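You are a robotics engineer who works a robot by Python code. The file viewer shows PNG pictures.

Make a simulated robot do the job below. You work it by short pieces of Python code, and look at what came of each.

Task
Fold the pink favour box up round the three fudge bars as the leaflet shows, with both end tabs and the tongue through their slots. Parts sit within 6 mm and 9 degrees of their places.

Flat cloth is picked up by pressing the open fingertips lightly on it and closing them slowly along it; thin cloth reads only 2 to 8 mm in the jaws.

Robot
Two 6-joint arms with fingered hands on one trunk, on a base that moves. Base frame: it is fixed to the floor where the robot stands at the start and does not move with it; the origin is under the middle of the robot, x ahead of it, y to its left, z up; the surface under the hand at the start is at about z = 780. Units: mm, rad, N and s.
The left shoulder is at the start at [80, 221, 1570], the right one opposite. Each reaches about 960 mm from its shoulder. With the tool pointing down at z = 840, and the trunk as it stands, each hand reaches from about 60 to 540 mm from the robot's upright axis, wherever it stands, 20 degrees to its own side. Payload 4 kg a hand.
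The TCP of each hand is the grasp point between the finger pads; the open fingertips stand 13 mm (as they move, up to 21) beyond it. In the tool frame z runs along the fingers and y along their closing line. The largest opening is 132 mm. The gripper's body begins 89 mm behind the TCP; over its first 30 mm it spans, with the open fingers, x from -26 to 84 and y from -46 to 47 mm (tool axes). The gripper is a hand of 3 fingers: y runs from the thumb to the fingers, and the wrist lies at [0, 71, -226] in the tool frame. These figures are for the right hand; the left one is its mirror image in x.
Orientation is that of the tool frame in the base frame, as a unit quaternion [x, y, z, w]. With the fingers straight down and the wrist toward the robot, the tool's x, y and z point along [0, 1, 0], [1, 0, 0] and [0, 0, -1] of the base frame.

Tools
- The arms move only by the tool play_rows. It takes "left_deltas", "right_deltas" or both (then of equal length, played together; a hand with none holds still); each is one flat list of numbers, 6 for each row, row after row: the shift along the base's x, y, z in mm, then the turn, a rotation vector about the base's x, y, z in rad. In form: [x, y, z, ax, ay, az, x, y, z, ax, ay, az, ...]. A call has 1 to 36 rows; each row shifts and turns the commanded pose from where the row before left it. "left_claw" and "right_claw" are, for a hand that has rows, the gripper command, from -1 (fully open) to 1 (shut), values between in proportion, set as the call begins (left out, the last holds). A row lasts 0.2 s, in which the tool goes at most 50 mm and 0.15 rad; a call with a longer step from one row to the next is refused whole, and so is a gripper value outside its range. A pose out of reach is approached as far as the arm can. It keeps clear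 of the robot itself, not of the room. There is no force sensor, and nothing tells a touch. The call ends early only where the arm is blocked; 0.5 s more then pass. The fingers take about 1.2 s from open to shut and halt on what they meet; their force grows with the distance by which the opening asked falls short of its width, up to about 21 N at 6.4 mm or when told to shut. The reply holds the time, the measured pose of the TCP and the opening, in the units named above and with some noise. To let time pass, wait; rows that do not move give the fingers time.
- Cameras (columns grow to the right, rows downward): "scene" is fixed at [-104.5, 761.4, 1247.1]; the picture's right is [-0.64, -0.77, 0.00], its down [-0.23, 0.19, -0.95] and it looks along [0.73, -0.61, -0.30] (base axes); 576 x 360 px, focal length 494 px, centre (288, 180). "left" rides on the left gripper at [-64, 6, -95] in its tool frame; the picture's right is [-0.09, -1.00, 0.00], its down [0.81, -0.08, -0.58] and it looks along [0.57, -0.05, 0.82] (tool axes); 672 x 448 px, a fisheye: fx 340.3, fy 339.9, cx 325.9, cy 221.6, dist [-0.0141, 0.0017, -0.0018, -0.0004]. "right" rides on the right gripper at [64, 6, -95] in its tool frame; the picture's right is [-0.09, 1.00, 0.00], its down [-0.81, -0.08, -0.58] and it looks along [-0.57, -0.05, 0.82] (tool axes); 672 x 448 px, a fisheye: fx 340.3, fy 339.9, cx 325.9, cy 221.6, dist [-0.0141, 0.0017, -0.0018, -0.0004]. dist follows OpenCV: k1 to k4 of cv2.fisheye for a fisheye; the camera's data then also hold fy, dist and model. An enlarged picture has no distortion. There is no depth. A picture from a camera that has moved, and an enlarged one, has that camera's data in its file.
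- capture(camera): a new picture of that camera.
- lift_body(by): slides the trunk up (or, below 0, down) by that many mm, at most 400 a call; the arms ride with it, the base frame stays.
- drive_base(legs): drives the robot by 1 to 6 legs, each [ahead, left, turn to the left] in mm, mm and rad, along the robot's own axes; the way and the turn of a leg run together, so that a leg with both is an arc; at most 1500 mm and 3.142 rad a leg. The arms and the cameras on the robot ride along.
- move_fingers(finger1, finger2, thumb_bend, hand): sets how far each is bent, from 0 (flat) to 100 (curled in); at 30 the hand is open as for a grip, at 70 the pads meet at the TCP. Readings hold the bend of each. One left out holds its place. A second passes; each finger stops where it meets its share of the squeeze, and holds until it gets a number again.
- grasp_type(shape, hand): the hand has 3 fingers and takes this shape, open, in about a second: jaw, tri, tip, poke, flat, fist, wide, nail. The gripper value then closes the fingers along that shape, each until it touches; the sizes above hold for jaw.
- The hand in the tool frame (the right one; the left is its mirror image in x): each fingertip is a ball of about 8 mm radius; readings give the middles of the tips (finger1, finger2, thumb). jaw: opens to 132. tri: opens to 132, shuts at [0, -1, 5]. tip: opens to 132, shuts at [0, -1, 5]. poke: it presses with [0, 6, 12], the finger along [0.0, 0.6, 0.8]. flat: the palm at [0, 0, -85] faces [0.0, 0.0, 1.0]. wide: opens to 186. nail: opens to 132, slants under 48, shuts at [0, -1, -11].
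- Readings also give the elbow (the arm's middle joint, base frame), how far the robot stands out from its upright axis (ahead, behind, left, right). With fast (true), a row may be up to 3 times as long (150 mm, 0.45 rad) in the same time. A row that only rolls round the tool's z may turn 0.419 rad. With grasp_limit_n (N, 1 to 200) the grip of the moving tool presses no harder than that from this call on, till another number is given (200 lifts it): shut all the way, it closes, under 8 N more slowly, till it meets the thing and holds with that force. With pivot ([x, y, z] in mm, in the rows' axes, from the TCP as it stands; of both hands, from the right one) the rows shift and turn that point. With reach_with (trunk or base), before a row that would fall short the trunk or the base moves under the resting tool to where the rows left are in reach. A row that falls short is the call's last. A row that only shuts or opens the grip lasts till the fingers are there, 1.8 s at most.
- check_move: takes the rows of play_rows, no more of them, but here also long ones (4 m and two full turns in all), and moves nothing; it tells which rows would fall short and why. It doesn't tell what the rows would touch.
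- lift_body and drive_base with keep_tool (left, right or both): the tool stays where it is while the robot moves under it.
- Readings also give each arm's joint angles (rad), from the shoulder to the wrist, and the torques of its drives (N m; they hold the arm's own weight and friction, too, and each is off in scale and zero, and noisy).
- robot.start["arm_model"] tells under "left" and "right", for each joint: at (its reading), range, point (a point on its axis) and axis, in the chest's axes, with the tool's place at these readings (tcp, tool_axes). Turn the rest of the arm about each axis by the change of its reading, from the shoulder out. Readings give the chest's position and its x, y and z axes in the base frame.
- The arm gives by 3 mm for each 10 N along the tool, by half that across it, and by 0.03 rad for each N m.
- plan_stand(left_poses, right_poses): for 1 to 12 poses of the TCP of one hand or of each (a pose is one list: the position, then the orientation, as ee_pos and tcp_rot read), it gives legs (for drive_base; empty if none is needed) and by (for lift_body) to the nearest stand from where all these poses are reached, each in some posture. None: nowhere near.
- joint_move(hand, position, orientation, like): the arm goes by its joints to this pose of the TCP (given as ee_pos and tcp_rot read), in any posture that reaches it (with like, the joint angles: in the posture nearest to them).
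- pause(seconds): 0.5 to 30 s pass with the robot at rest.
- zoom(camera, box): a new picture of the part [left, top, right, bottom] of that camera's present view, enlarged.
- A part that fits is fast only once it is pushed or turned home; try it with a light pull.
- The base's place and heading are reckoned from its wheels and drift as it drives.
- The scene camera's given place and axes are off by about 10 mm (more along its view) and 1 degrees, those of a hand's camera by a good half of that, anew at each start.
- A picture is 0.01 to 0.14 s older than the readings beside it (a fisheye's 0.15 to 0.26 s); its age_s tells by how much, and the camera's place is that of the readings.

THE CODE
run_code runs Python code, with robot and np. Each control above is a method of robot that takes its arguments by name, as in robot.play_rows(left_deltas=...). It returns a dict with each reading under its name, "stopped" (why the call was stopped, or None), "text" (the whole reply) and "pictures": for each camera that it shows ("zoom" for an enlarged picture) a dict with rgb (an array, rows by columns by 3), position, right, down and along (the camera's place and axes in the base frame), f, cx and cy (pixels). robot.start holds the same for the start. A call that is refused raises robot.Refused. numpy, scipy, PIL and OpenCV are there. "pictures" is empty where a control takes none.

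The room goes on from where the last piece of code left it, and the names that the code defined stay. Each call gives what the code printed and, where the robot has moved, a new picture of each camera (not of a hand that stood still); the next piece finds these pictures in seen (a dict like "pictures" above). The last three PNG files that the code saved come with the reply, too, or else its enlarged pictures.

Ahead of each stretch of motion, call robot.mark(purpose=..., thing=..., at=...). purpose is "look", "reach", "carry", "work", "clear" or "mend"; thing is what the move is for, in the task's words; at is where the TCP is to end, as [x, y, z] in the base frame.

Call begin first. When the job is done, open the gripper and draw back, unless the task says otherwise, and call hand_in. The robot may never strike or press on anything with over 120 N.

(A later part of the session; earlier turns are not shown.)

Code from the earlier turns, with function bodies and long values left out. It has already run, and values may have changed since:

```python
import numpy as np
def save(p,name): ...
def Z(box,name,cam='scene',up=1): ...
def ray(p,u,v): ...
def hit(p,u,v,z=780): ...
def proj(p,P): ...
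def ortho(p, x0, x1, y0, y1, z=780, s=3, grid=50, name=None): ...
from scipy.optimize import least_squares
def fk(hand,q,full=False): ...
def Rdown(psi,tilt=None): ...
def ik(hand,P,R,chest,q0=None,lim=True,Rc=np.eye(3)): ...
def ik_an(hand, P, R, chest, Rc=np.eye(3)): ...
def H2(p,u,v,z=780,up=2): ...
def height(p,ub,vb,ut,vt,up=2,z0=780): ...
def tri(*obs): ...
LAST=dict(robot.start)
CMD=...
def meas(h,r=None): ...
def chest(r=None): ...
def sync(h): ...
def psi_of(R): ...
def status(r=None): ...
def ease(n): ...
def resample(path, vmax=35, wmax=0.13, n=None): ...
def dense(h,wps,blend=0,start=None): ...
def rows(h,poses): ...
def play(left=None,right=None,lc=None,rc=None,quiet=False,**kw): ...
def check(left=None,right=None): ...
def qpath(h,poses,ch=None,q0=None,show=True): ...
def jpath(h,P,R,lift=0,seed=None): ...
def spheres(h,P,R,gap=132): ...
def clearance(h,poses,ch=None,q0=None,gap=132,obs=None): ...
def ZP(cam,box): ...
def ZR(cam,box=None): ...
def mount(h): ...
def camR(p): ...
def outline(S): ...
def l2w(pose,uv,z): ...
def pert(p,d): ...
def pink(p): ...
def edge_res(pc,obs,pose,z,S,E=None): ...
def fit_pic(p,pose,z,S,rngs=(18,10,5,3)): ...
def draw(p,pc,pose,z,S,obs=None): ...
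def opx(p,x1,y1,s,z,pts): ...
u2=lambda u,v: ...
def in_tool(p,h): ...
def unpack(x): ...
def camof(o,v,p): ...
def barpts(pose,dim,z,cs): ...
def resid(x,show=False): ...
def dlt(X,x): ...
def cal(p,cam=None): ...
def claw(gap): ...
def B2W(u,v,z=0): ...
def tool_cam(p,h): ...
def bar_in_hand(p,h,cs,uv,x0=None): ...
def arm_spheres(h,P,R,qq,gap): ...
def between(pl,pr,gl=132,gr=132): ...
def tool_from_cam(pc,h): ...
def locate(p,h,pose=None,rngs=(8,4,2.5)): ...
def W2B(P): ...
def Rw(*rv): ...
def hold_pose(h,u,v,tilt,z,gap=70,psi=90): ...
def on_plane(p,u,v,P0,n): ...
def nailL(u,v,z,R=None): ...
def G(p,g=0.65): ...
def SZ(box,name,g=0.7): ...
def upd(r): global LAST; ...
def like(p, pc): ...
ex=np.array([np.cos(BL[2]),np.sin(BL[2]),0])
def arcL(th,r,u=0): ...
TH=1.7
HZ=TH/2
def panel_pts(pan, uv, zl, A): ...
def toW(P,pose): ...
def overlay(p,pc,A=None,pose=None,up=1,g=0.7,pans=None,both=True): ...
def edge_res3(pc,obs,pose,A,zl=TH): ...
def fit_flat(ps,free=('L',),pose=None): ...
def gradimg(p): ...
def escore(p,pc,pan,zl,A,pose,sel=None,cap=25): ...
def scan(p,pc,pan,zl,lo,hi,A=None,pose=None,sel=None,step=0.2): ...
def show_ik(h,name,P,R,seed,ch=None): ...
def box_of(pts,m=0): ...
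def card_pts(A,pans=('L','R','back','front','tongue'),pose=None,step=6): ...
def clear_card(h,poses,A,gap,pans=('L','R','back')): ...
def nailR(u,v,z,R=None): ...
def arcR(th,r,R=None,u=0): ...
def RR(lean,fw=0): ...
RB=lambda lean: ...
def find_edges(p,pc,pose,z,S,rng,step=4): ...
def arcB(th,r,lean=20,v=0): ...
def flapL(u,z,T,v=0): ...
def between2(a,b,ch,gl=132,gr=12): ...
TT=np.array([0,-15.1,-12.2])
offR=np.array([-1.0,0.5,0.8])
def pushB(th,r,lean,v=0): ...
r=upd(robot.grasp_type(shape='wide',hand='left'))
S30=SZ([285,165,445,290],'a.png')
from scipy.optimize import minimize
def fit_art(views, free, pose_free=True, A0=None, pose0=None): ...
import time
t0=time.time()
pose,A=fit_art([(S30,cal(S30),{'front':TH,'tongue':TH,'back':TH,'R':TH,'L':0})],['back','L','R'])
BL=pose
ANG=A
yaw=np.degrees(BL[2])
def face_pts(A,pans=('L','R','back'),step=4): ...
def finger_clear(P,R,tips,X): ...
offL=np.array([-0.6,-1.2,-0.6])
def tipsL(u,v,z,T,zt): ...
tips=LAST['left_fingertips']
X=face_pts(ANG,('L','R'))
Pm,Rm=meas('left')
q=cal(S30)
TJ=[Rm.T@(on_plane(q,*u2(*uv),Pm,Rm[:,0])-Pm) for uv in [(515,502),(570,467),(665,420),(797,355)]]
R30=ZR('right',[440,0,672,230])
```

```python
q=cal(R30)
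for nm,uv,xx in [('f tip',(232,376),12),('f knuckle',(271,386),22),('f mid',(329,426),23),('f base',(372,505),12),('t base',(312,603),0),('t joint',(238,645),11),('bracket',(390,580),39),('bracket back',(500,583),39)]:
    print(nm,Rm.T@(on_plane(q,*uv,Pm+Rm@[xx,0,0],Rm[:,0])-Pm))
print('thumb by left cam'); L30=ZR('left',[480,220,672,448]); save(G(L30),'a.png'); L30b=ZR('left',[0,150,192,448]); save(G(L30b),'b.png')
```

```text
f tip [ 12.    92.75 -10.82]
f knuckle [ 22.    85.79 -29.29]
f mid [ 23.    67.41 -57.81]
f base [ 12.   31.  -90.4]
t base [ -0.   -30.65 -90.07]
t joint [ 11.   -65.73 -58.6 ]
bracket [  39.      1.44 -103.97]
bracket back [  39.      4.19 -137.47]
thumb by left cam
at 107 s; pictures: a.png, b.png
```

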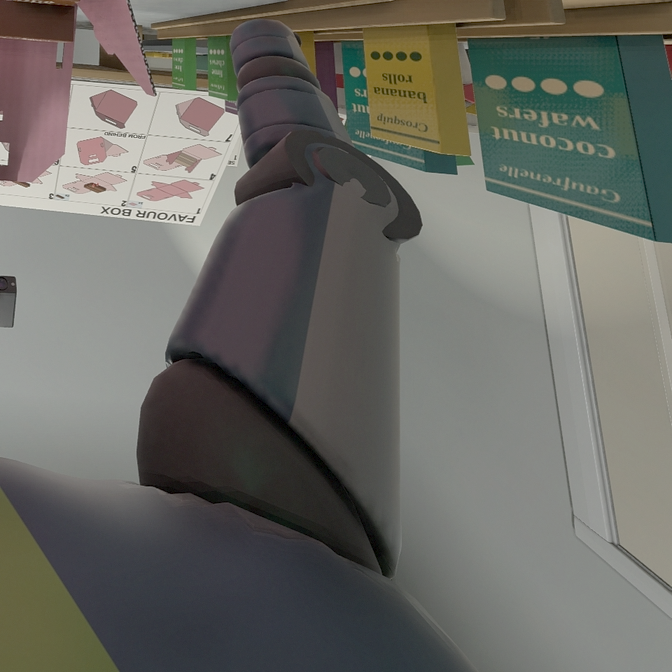

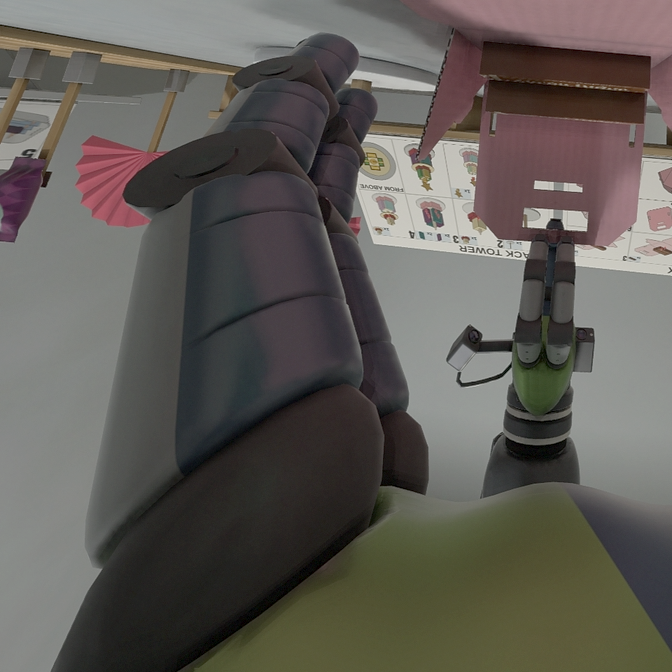

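```python
CH={182:np.array([[100.5,-12],[89,-30],[68,-58],[30,-90.]]),132:np.array([[74,4.5],[72,-16],[60,-49],[30,-90.]])}
def fing(g):
    s=(g-132)/50; c=CH[132]*(1-s)+CH[182]*s; pts=[];rr=[]
    for a,b,r0,r1,n in zip(c[:-1],c[1:],(8.5,9.5,10.5),(9.5,10.5,11.5),(5,6,7)):
        for t in np.linspace(0,1,n,endpoint=False): pts.append(a+(b-a)*t); rr.append(r0+(r1-r0)*t)
    return np.array(pts),np.array(rr)
def fclear(u,v,z,T,g,X):
    c,rr=fing(g); P,R=tipsL(u,v,z,T,c[0,1]); P=P-offL; o=[]
    for x,s in ((-12.3,1),(12.3,1),(0,-1)):
        C=np.c_[np.full(len(c),x),s*c[:,0],c[:,1]]@R.T+P; d=np.linalg.norm(C[:,None]-X[None],axis=2).min(1)-rr-HZ; o.append('%5.1f/%5.1f'%(d[0],d[2:].min()))
    print((u,v,z,T,g),' | '.join(o),' cam z %.0f'%W2B(P+R@[-84,0,-89])[2])
X=face_pts(ANG,('L','R'),3)
for a in [(-30,3,30,49),(-25,3,30,49),(-25,3,26,47),(-22,2,34,53),(-28,3,36,55),(-24,3,38,56),(-30,3,40,57),(-20,3,42,58)]: fclear(*a,182,X)
for g,aL,aR,u,z,T in [(160,70,76,-24,38,55),(150,77,82,-22,42,57),(140,85,86,-18,48,60),(132,90,90,-14,53,62),(132,90,90,-20,45,58),(132,90,90,-25,36,53)]:
    A=dict(ANG,L=aL,R=aR); fclear(u,0,z,T,g,face_pts(A,('L','R'),3))
print('closed back'); Xb=face_pts(dict(ANG,back=117),('back',),3)
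for u,z,T in [(-14,53,62),(-14,53,58),(-18,50,60)]: fclear(u,0,z,T,132,Xb)
```

```text
(-30, 3, 30, 49, 182)  13.5/  9.1 |   6.1/ -0.6 |   9.3/  4.9  cam z 17
(-25, 3, 30, 49, 182)  13.0/  5.8 |   6.1/ -3.8 |   8.9/  1.6  cam z 17
(-25, 3, 26, 47, 182)  14.5/  5.6 |   7.7/ -4.4 |  11.0/  1.3  cam z 17
(-22, 2, 34, 53, 182)  12.7/  4.7 |   5.3/ -3.9 |   6.0/ -1.0  cam z 13
(-28, 3, 36, 55, 182)  11.5/  7.8 |   3.5/ -0.6 |   6.4/  3.8  cam z 11
(-24, 3, 38, 56, 182)  10.4/  5.2 |   2.7/ -2.6 |   4.9/  1.2  cam z 11
(-30, 3, 40, 57, 182)  10.9/  9.0 |   2.5/  1.6 |   5.8/  5.3  cam z 11
(-20, 3, 42, 58, 182)   9.0/  2.7 |   1.1/ -4.5 |   2.9/ -1.6  cam z 12
(-24, 0, 38, 55, 160)   7.0/  4.1 |   2.1/ -1.9 |   0.1/ -2.8  cam z 18
(-22, 0, 42, 57, 150)   4.4/  2.4 |   1.6/ -1.3 |  -0.7/ -3.0  cam z 19
(-18, 0, 48, 60, 140)   1.1/ -0.5 |  -0.3/ -2.2 |  -0.5/ -2.3  cam z 21
(-14, 0, 53, 62, 132)  -0.5/ -1.7 |  -0.6/ -1.8 |  -0.6/ -1.6  cam z 23
(-20, 0, 45, 58, 132)  -0.6/ -1.0 |  -0.6/ -1.6 |  -0.6/ -1.4  cam z 23
(-25, 0, 36, 53, 132)  -0.5/ -0.2 |  -0.6/ -1.6 |  -0.6/ -1.3  cam z 25
closed back
(-14, 0, 53, 62, 132)  34.1/ 38.4 |  14.1/ 18.3 |  24.1/ 28.4  cam z 23
(-14, 0, 53, 58, 132)  34.6/ 38.4 |  13.6/ 17.4 |  24.1/ 27.9  cam z 31
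(-18, 0, 50, 60, 132)  39.3/ 43.3 |  18.7/ 22.7 |  29.0/ 33.0  cam z 24
at 107 s; pictures: none, as the robot has not moved
```

```python
for a in [(-27,0,33,54),(-27,-1,33,54),(-26,-1,32,54),(-26,0,32,55)]: fclear(*a,182,X)
robot.mark(purpose='reach',thing='both end flaps',at=list(tipsL(-26.5,-0.5,33,54,-12)[0]))
pl=resample(dense('left',[tipsL(-50,-0.5,34,53,-12),tipsL(-26.5,-0.5,33,54,-12)],blend=8),vmax=16)
between(pl,[tuple(CMD['right'])],182,12)
r=play(pl)
L31=ZR('left',[0,40,672,420]); save(G(L31),'b.png'); R31=ZR('right',[230,0,560,260]); save(G(R31),'c.png')
S31=SZ([285,165,445,290],'a.png'); pose,A=fit_art([(S31,cal(S31),{'front':TH,'tongue':TH,'back':TH,'R':TH,'L':0})],['back','L','R'])
```

```text
(-27, 0, 33, 54, 182)  15.1/  9.4 |   7.5/  0.9 |   4.9/  1.1  cam z 10
(-27, -1, 33, 54, 182)  16.0/ 10.1 |   8.5/  1.7 |   4.0/  0.3  cam z 10
(-26, -1, 32, 54, 182)  16.3/  9.5 |   8.8/  1.0 |   4.5/ -0.3  cam z 9
(-26, 0, 32, 55, 182)  15.4/  8.6 |   7.8/  0.5 |   5.3/  0.5  cam z 7
   between arms [47, 50, 56, 63, 67, 69, 70]
t 108.8 stopped None base [131.4, -1.1, 0.002] chest [134.2, 0.3, 1452.9]
left [563.2   4.4 804.7] err [-0.75  0.35 -0.25] roterr [ 0.1   0.15 -0.04] psi -89.4 z [ 0.81  0.01 -0.59] gap 184.7 q [-1.044, -0.049, 0.0, 1.319, -1.038, -1.677, -0.038]
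right [647.4   6.3 921.7] err [ 2.34 -1.69 -1.39] roterr [ 0.07  0.02 -0.2 ] psi -179.3 z [-0.21 -0.   -0.98] gap 11.6 q [-0.503, 0.25, 0.0, 1.606, -0.227, -1.421, -2.665]
pose [581.34   5.81] yaw 0.61 {'back': 81.8, 'L': 59.6, 'R': 68.5} score 79.6
at 109 s; pictures: scene, left, b.png, c.png, a.png
```

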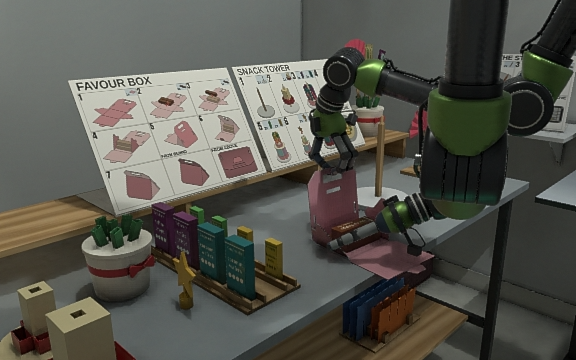

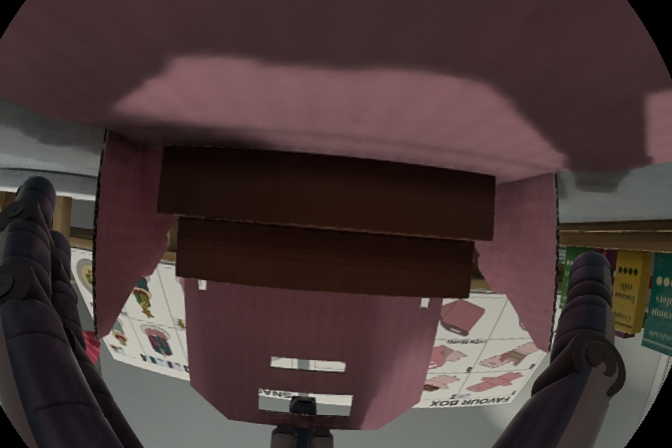

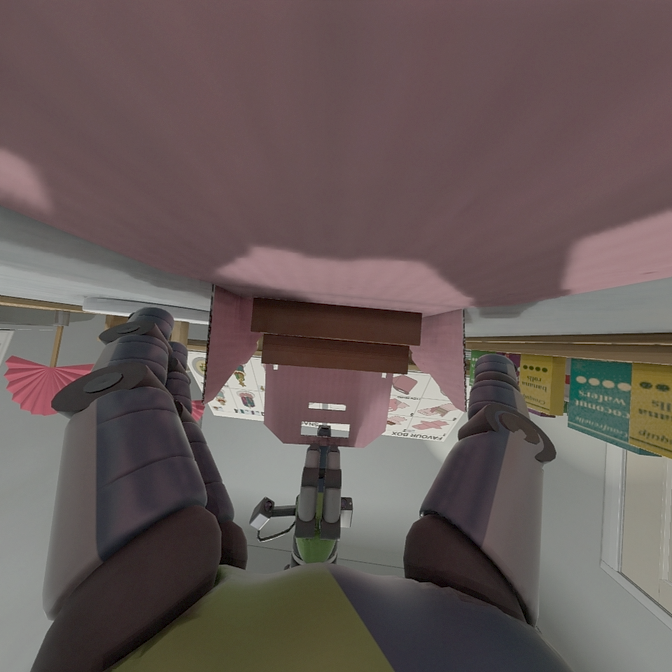

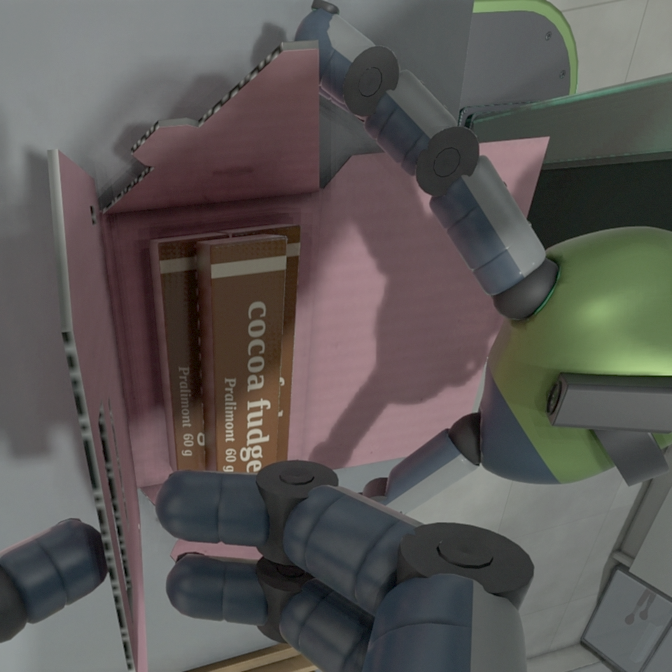

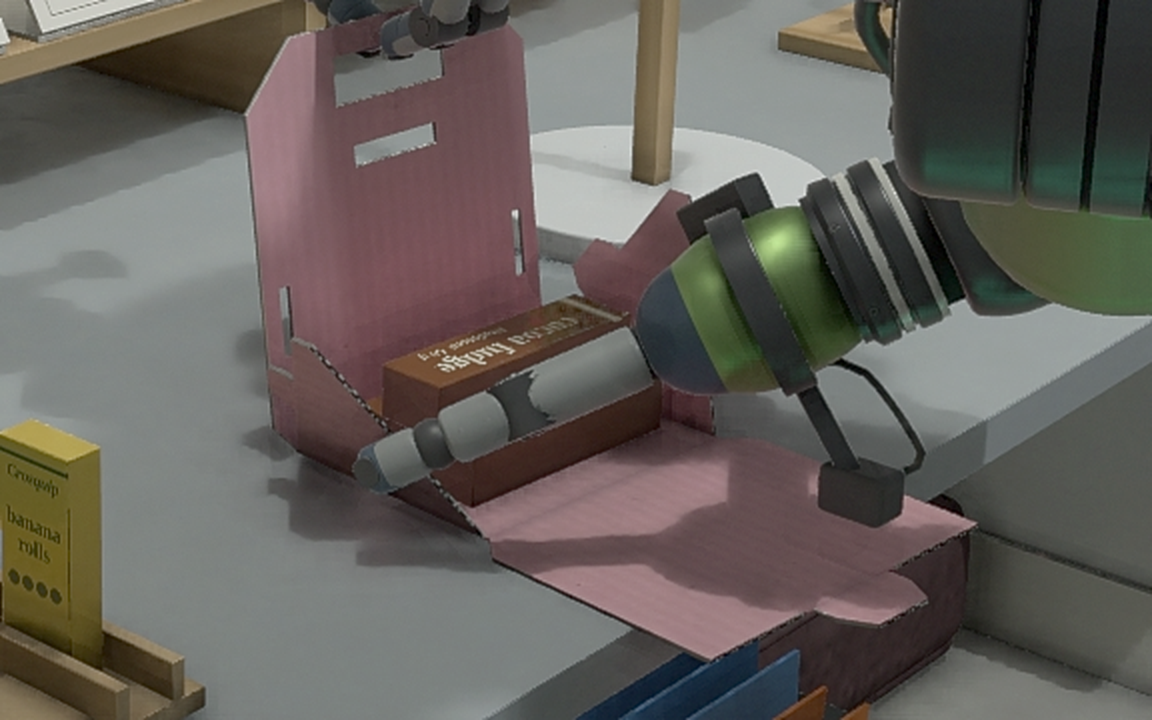

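```python
def cw(g): return float(1-2*g/186)
robot.mark(purpose='work',thing='both end flaps',at=list(tipsL(-23,0,38,56,4.5)[0]))
offL=np.array([0.5,-0.6,0.0])
r=play([tipsL(-25.5,0,34,54,-2)]*2,lc=cw(165),quiet=True); print(r['left_finger_gap'],r['left_fingertips'])
r=play([tipsL(-24.5,0,35.5,54,2.8)]*2,lc=cw(148),quiet=True); print(r['left_finger_gap'],r['left_fingertips'])
r=play([tipsL(-23.5,0,37,54,4.5)]*2,lc=cw(133.5)); print(r['left_finger_gap'],r['left_fingertips'])
L32=ZR('left',[100,110,560,440]); save(G(L32),'b.png'); R32=ZR('right',[230,0,500,260]); save(G(R32),'c.png')
S32=SZ([285,165,445,290],'a.png'); ANG.update(L=89,R=89); pose,A=fit_art([(S32,cal(S32),{'front':TH,'tongue':TH,'back':TH,'R':TH,'L':0})],['back','L','R'])
save(overlay(S32,cal(S32),A,pose,up=2),'a.png')
```

```text
164.0 [[-12.1, 84.0, -1.6], [11.6, 83.6, -2.2], [-0.1, -82.1, -2.0]]
127.0 [[-11.9, 71.3, 5.9], [12.1, 68.8, 5.3], [-0.5, -71.4, 5.4]]
t 111.6 stopped None base [131.4, -1.1, 0.002] chest [134.1, 0.4, 1452.9]
left [555.4   5.6 819. ] err [ 0.7   0.56 -0.25] roterr [ 0.1   0.15 -0.04] psi -89.4 z [ 0.81  0.01 -0.59] gap 130.2 q [-1.063, -0.079, 0.0, 1.395, -1.037, -1.717, -0.07]
right [647.4   6.4 921.7] err [ 2.34 -1.59 -1.39] roterr [ 0.07  0.02 -0.2 ] psi -179.3 z [-0.21 -0.   -0.98] gap 11.6 q [-0.503, 0.25, 0.0, 1.606, -0.227, -1.421, -2.665]
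130.2 [[-11.5, 73.8, 5.7], [12.5, 72.4, 5.1], [0.1, -75.4, 3.7]]
pose [581.52   6.58] yaw 0.72 {'back': 81.8, 'L': 91.7, 'R': 90.7} score 87.4
at 112 s; pictures: scene, left, b.png, c.png, a.png
```

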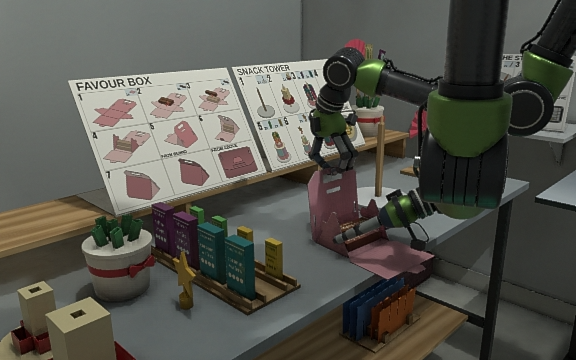

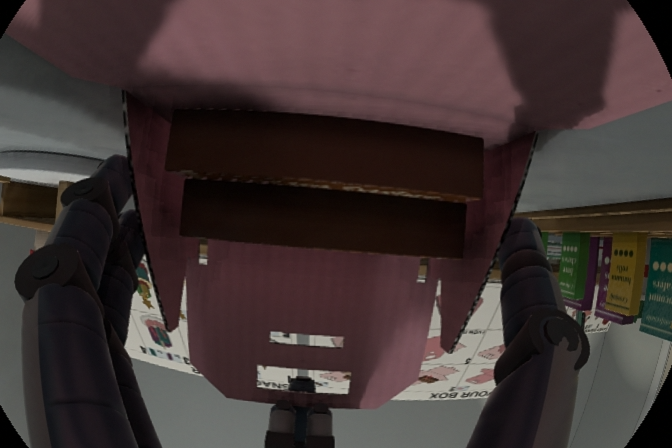

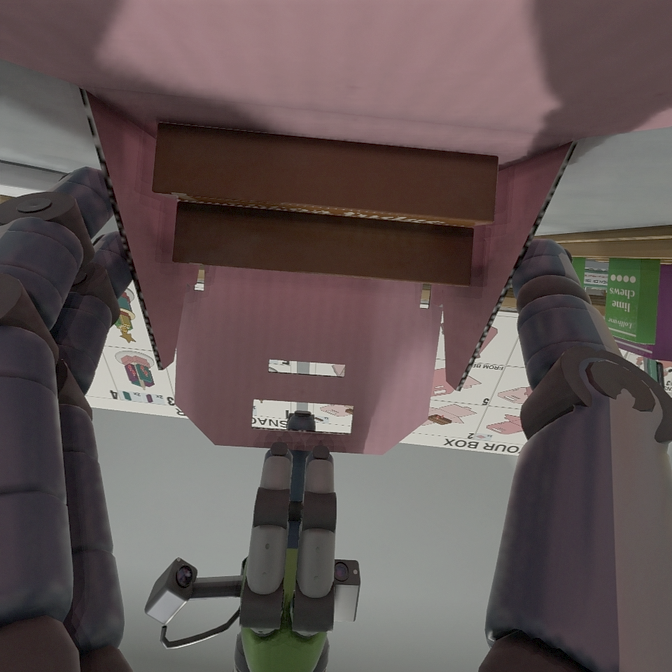

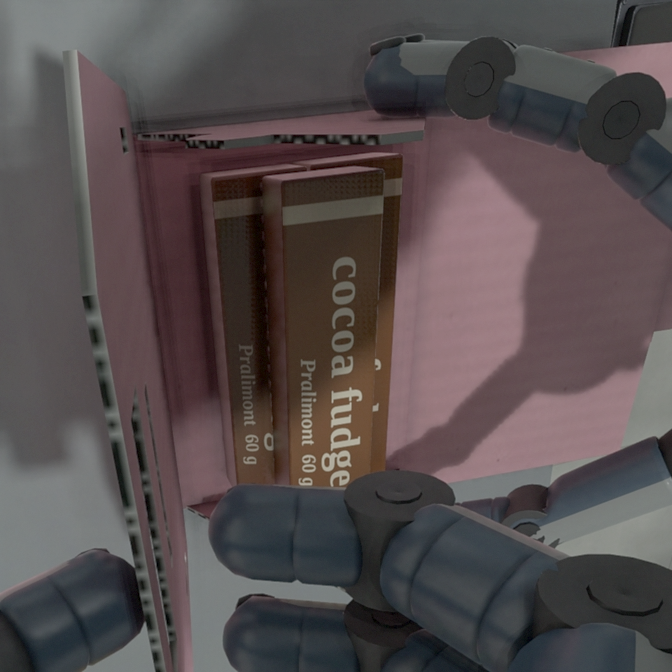

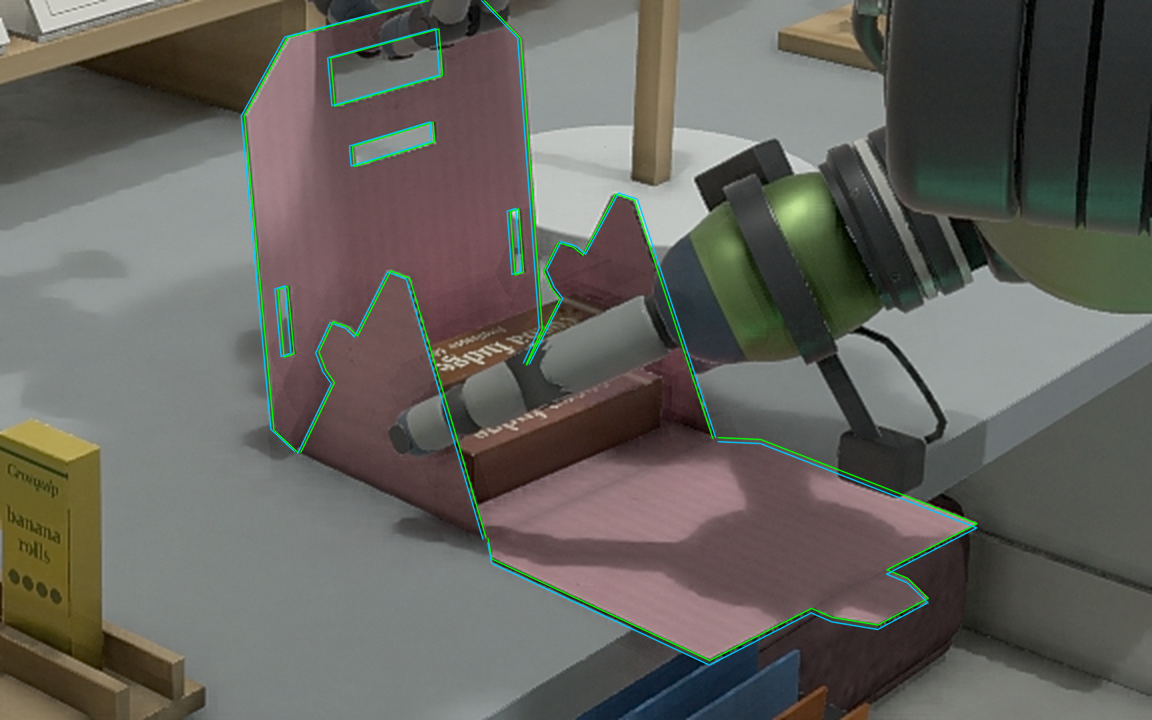

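```python
BL=pose; ANG=A; yaw=np.degrees(BL[2])
def fit_cam(p,h,items,free,A0=None,pose=None,prior=(1.2,0.002),w=1.0):
    # items: (panel, zl, selector); fits a small camera correction and angles
    A=dict(A0 or ANG); pose=BL if pose is None else pose; q=cal(p,h); gradimg(p)
    def f(x):
        for k,a in zip(free,x[6:]): A[k]=a
        pc=pert(q,np.r_[x[:3],x[3:6]*0.004])
        return -sum(escore(p,pc,pan,zl,A,pose,sel) for pan,zl,sel in items)+w*(np.sum((x[:3]/prior[0])**2)+np.sum((x[3:6]*0.004/prior[1])**2))*0.25
    best=None; rs=np.random.RandomState(0)
    for it in range(3):
        x=np.r_[np.zeros(6),[(A0 or ANG)[k] for k in free]] if best is None else best.x
        s=minimize(f,x,method='Nelder-Mead',options=dict(initial_simplex=np.vstack([x,x+np.diag(rs.choice([-1,1],len(x))*0.5)]),xatol=0.02,fatol=0.02,maxfev=500))
        if best is None or s.fun<best.fun: best=s
    x=best.x; f(x); pc=pert(q,np.r_[x[:3],x[3:6]*0.004]); print(h,'d',x[:6],{k:round(float(A[k]),2) for k in free},'score %.1f'%-best.fun); return pc,dict(A)
fe=lambda a,b: min(a[0],b[0])<0
pc,A1=fit_cam(L32,'left',[('back',TH,lambda a,b:min(a[0],b[0])>80),('L',TH,fe),('L',0,fe),('R',TH,fe),('R',0,fe)],['L','R'])
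save(overlay(L32,pc,A1,up=2,g=0.55),'a.png')
pc2,A2=fit_cam(R32,'right',[('back',0,lambda a,b:min(a[0],b[0])>184 and max(abs(a[1]),abs(b[1]))>40),('back',TH,lambda a,b:min(a[0],b[0])>184 and max(abs(a[1]),abs(b[1]))>40),('R',TH,None),('R',0,None),('front',TH,None)],['R','back'])
save(overlay(R32,pc2,A2,up=2,g=0.55),'b.png')
```

```text
left d [-0.    0.59  0.8   0.1  -0.02 -0.28] {'L': 93.58, 'R': 90.64} score 60.1
right d [-1.16 -0.58  0.27  0.42  0.34 -0.86] {'R': 89.79, 'back': 81.89} score 50.2
at 112 s; pictures: a.png, b.png
```

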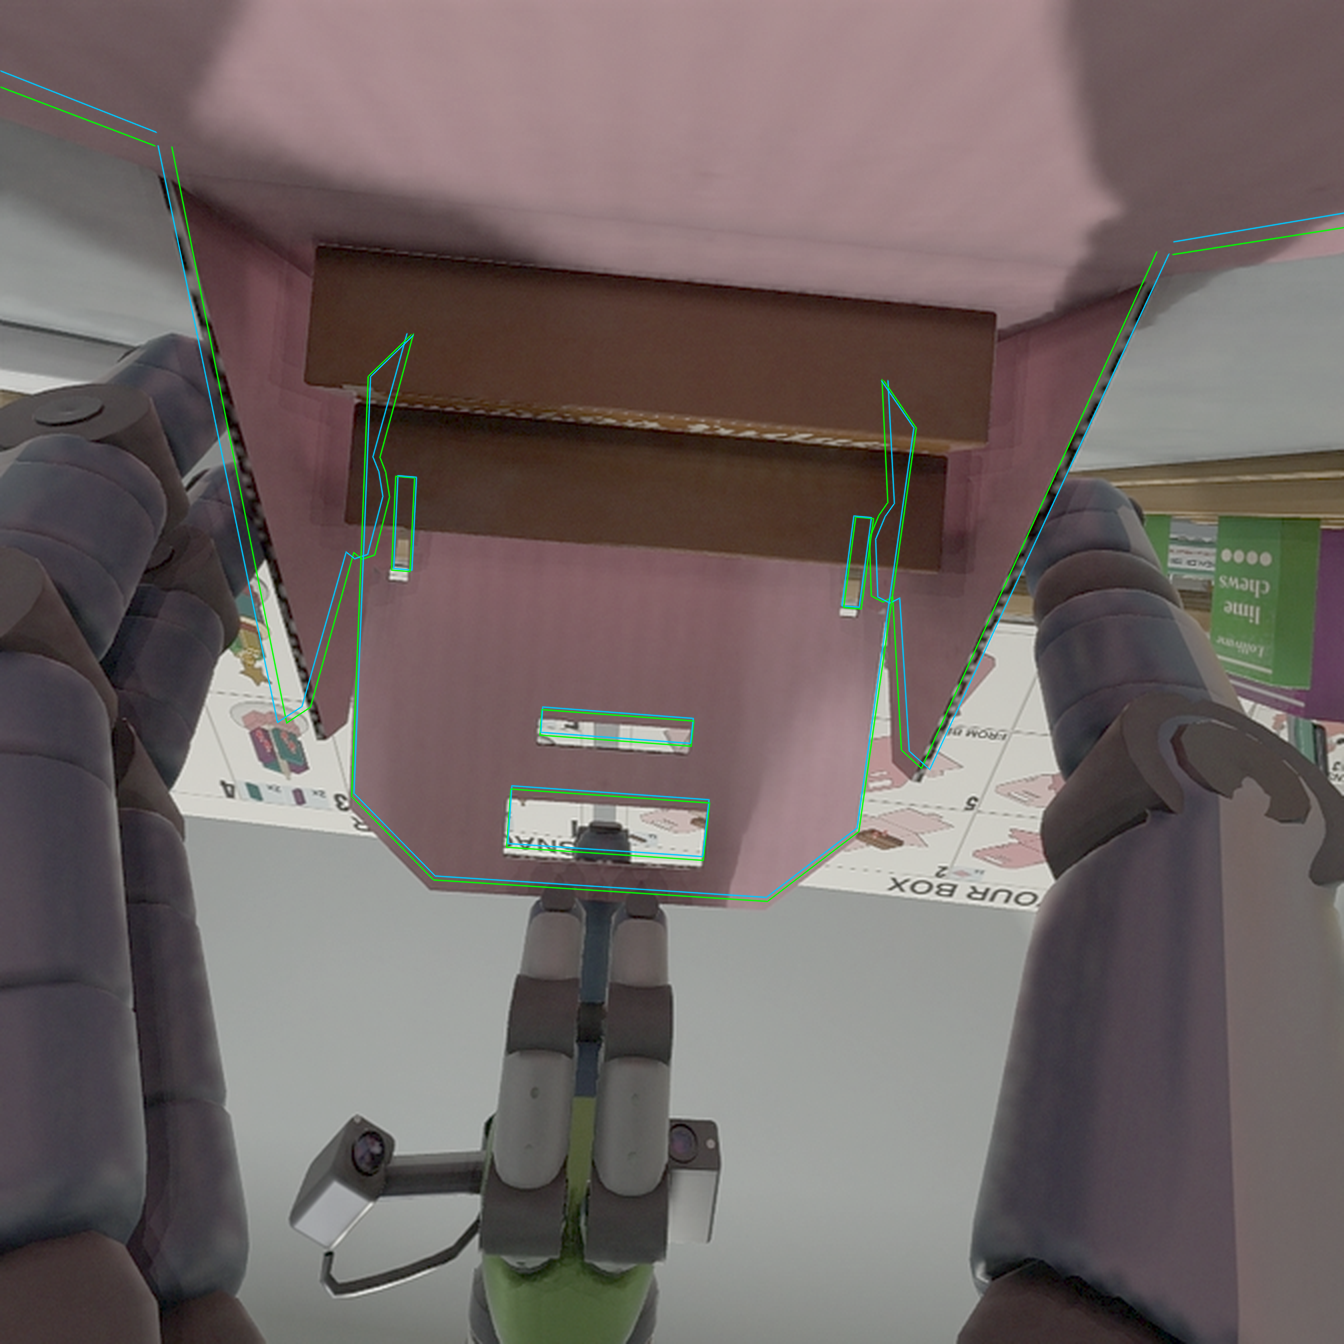

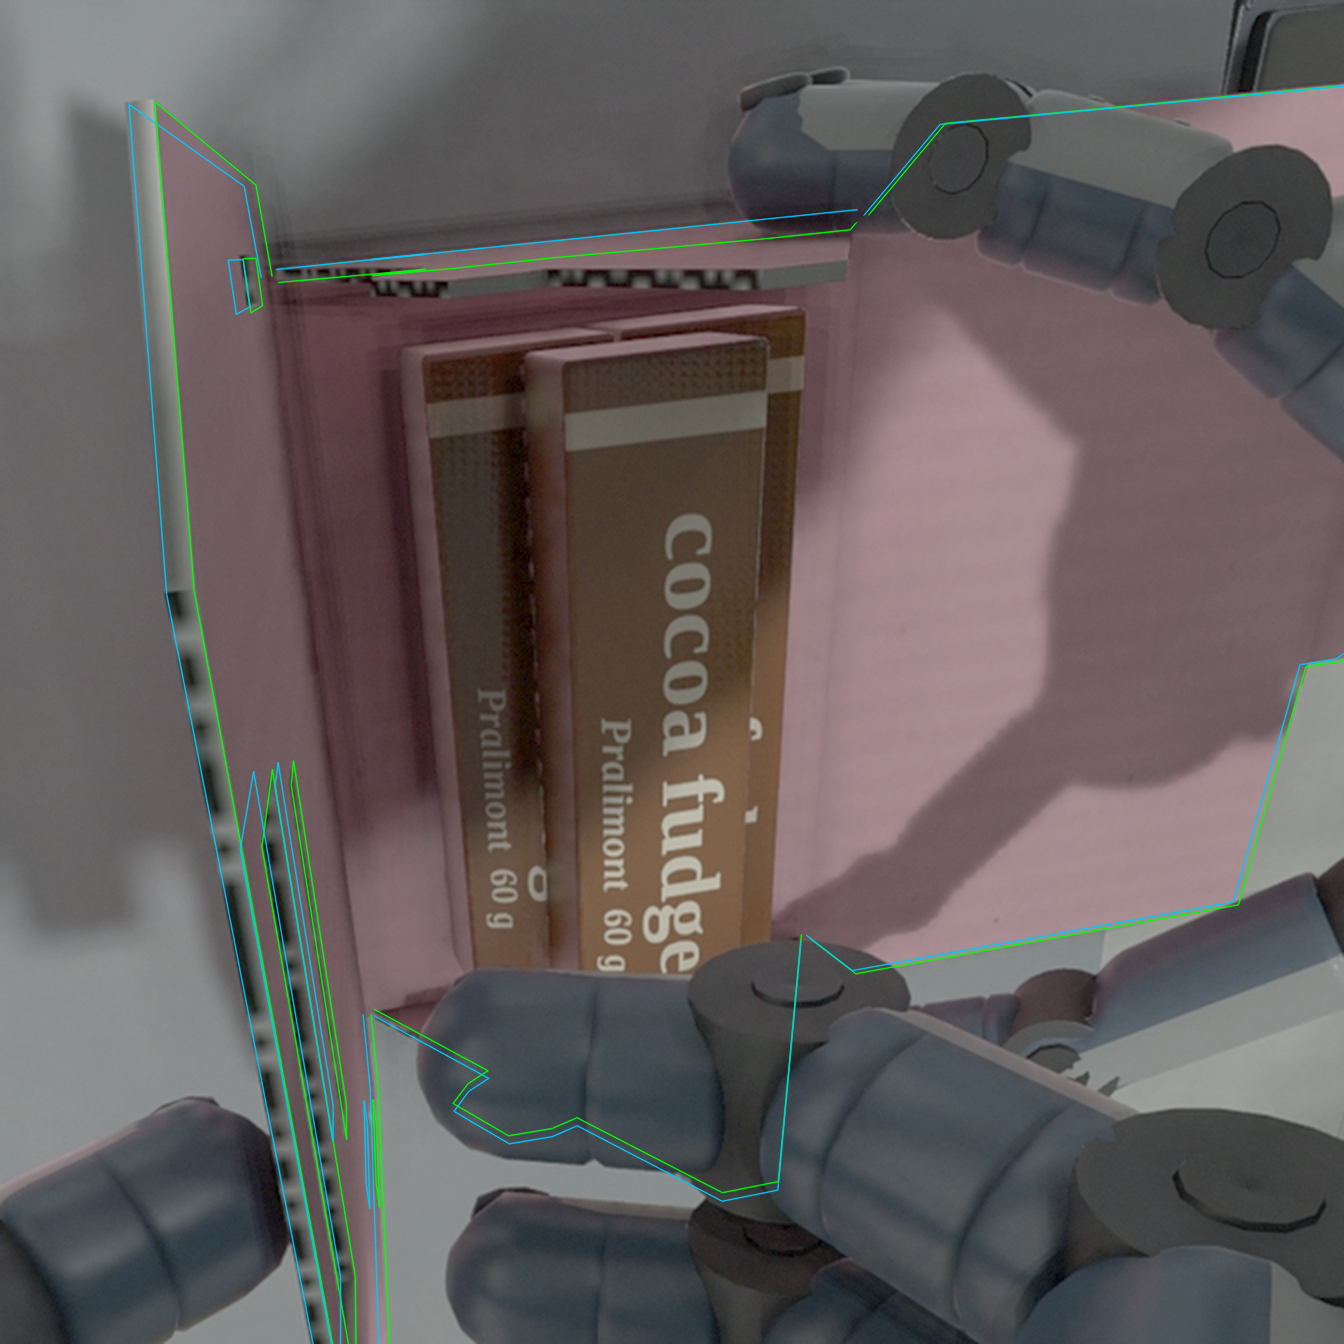

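```python
def fit_pts(p,h,obs,free,up=2,prior=(3,0.006),A0=None,fixed=()):
    A=dict(A0 or ANG); q=cal(p,h)
    def f(x):
        for k,a in zip(free,x[6:]): A[k]=a
        pc=pert(q,x[:6]); r=[]
        for pan,uv,zl,px in obs:
            X=toW(panel_pts(pan,[uv],zl,A),BL); r+=list(proj(pc,X)[0]-((np.array(px)+.5)/up-.5))
        return np.r_[r,x[:3]/prior[0],x[3:6]/prior[1]]
    s=least_squares(f,np.r_[np.zeros(6),[A[k] for k in free]],x_scale=[1,1,1,.003,.003,.003]+[1]*len(free)); r=f(s.x)
    print(h,'cam shift',camR(q)@s.x[:3],'rot',np.degrees(s.x[3:6]),{k:round(float(A[k]),2) for k in free},'rms %.2f'%r[:-6].std()); return pert(q,s.x[:6]),dict(A)
ob=[('R',(-47.9,-66.15),0,(160,177)),('R',(-47.9,-66.15),TH,(173,177)),('R',(-4.8,-152.3),0,(316,738)),('R',(-4.8,-152.3),TH,(326,737)),
('L',(-47.9,66.15),TH,(1148,281)),('L',(-47.9,66.15),0,(1160,283)),('L',(-4.8,152.3),TH,(914,779)),('L',(-4.8,152.3),0,(922,780)),
('back',(210.5,-51),TH,(431,889)),('back',(210.5,51),TH,(767,908)),('back',(179.4,-29.8),TH,(506,799)),('back',(179.4,29.8),TH,(708,808)),('back',(198.2,-29.8),0,(504,856)),('back',(198.2,29.8),0,(702,866)),
('back',(153.9,-22.4),TH,(539,720)),('back',(153.9,22.4),TH,(692,727))]
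pc,A1=fit_pts(L32,'left',ob,['L','R','back'])
save(overlay(L32,pc,A1,up=2,g=0.55),'a.png')
for a in (92,93,94,95):
    A=dict(A2,R=a); print(a,(proj(pc2,toW(panel_pts('R',[(-4.8,-152.3),(40.4,-109.4)],HZ,A),BL))*2).ravel())
print('seen: (847,269) (372,288)')
for nm,uv,z in [('lowF bottom R',(318,244),1.7),('lowF bottom L',(997,313),1.7)]: print(nm,W2B(on_plane(pc,*u2(*uv),B2W(-30.5,0),ex)))
for nm,uv in [('top R',(346,522)),('top L',(941,572))]: print(nm,W2B(on_plane(pc,*u2(*uv),B2W(-14.75,0),ex)))
```

```text
left cam shift [ 0.34 -0.71 -2.39] rot [-0.12  0.33  0.03] {'L': 94.16, 'R': 95.49, 'back': 82.23} rms 0.61
92 [846.94 257.12 372.39 282.47]
93 [845.39 273.99 373.04 289.56]
94 [843.76 290.62 373.67 296.59]
95 [842.04 307.02 374.28 303.58]
seen: (847,269) (372,288)
lowF bottom R [-30.67 -53.87   2.55]
lowF bottom L [-30.33  53.4    2.38]
top R [-14.91 -52.04  45.71]
top L [-14.58  55.4   45.82]
at 112 s; pictures: a.png
```

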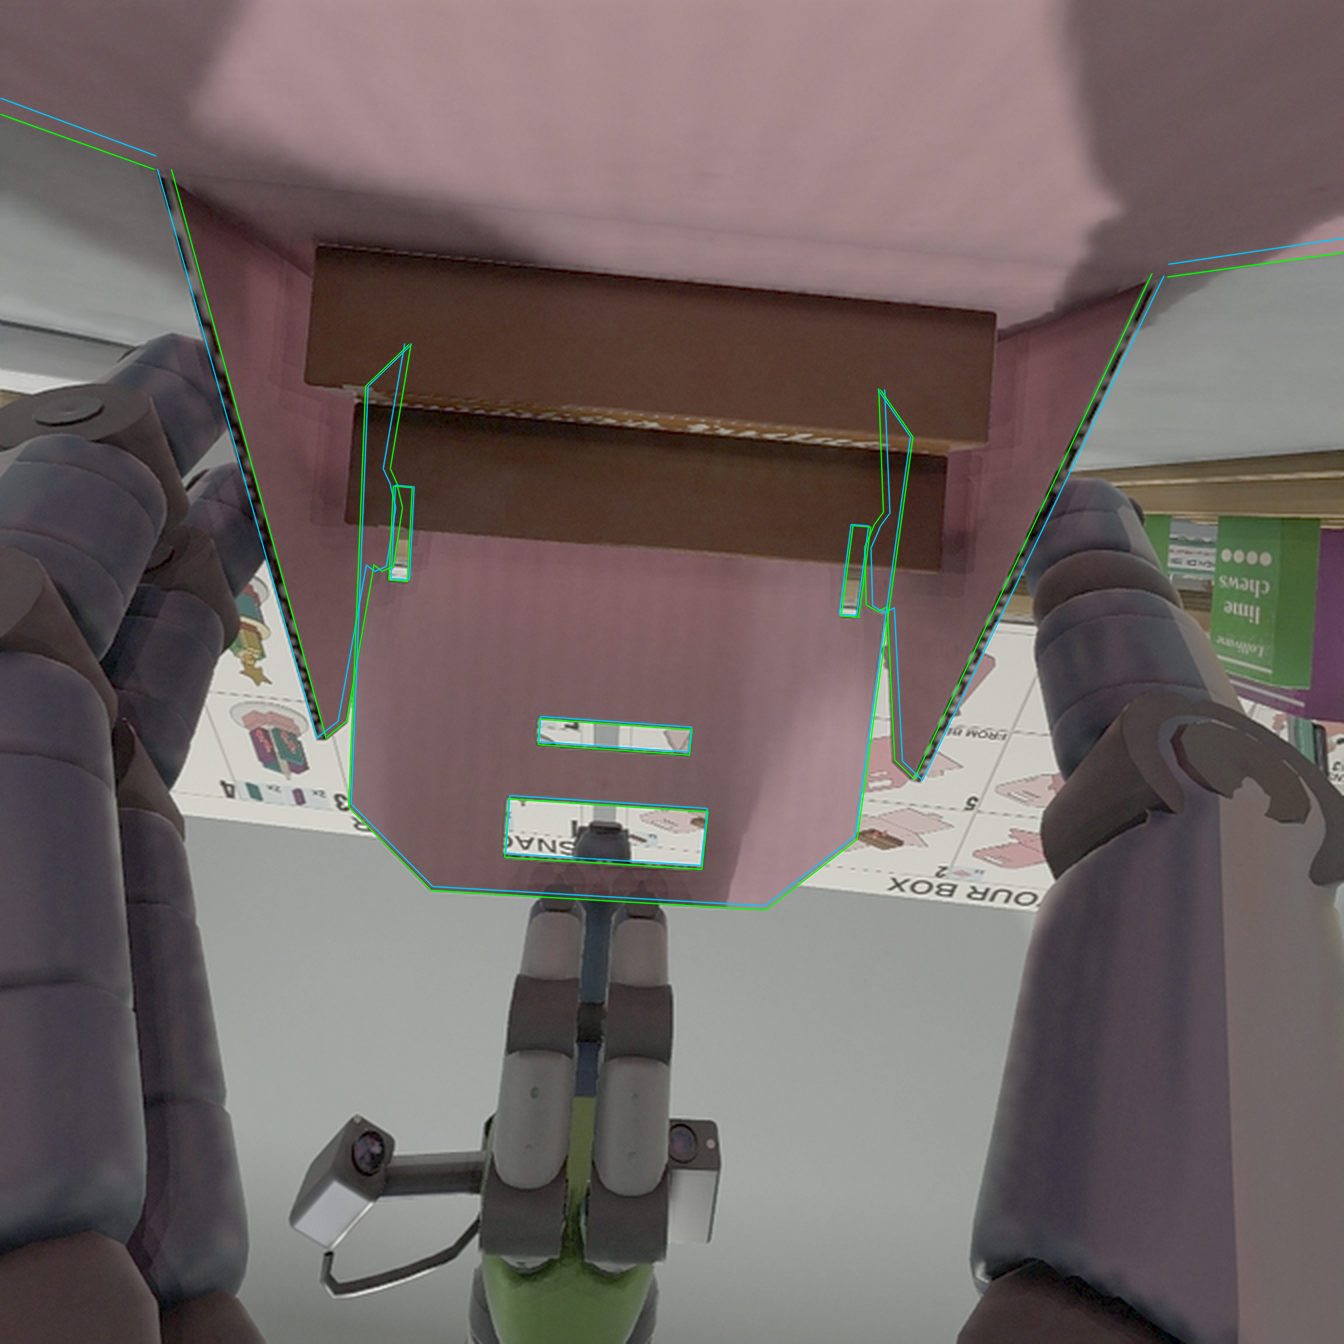

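```python
L33=ZR('left',[100,110,560,440]); R33=ZR('right',[230,0,500,260]); S33=ZR('scene',[285,165,445,290])
pose,A=fit_art([(S33,cal(S33),{'front':TH,'tongue':TH,'back':TH,'R':TH,'L':0})],['back','L','R'])
A=dict(ANG,L=90,R=90,back=82.2)
save(overlay(L33,like(L33,pc),A,up=2,g=0.55),'a.png'); save(overlay(R33,like(R33,pc2),dict(A,back=81.9),up=2,g=0.55),'b.png')
```

```text
pose [581.53   6.57] yaw 0.72 {'back': 81.8, 'L': 91.7, 'R': 90.6} score 87.3
at 112 s; pictures: a.png, b.png
```

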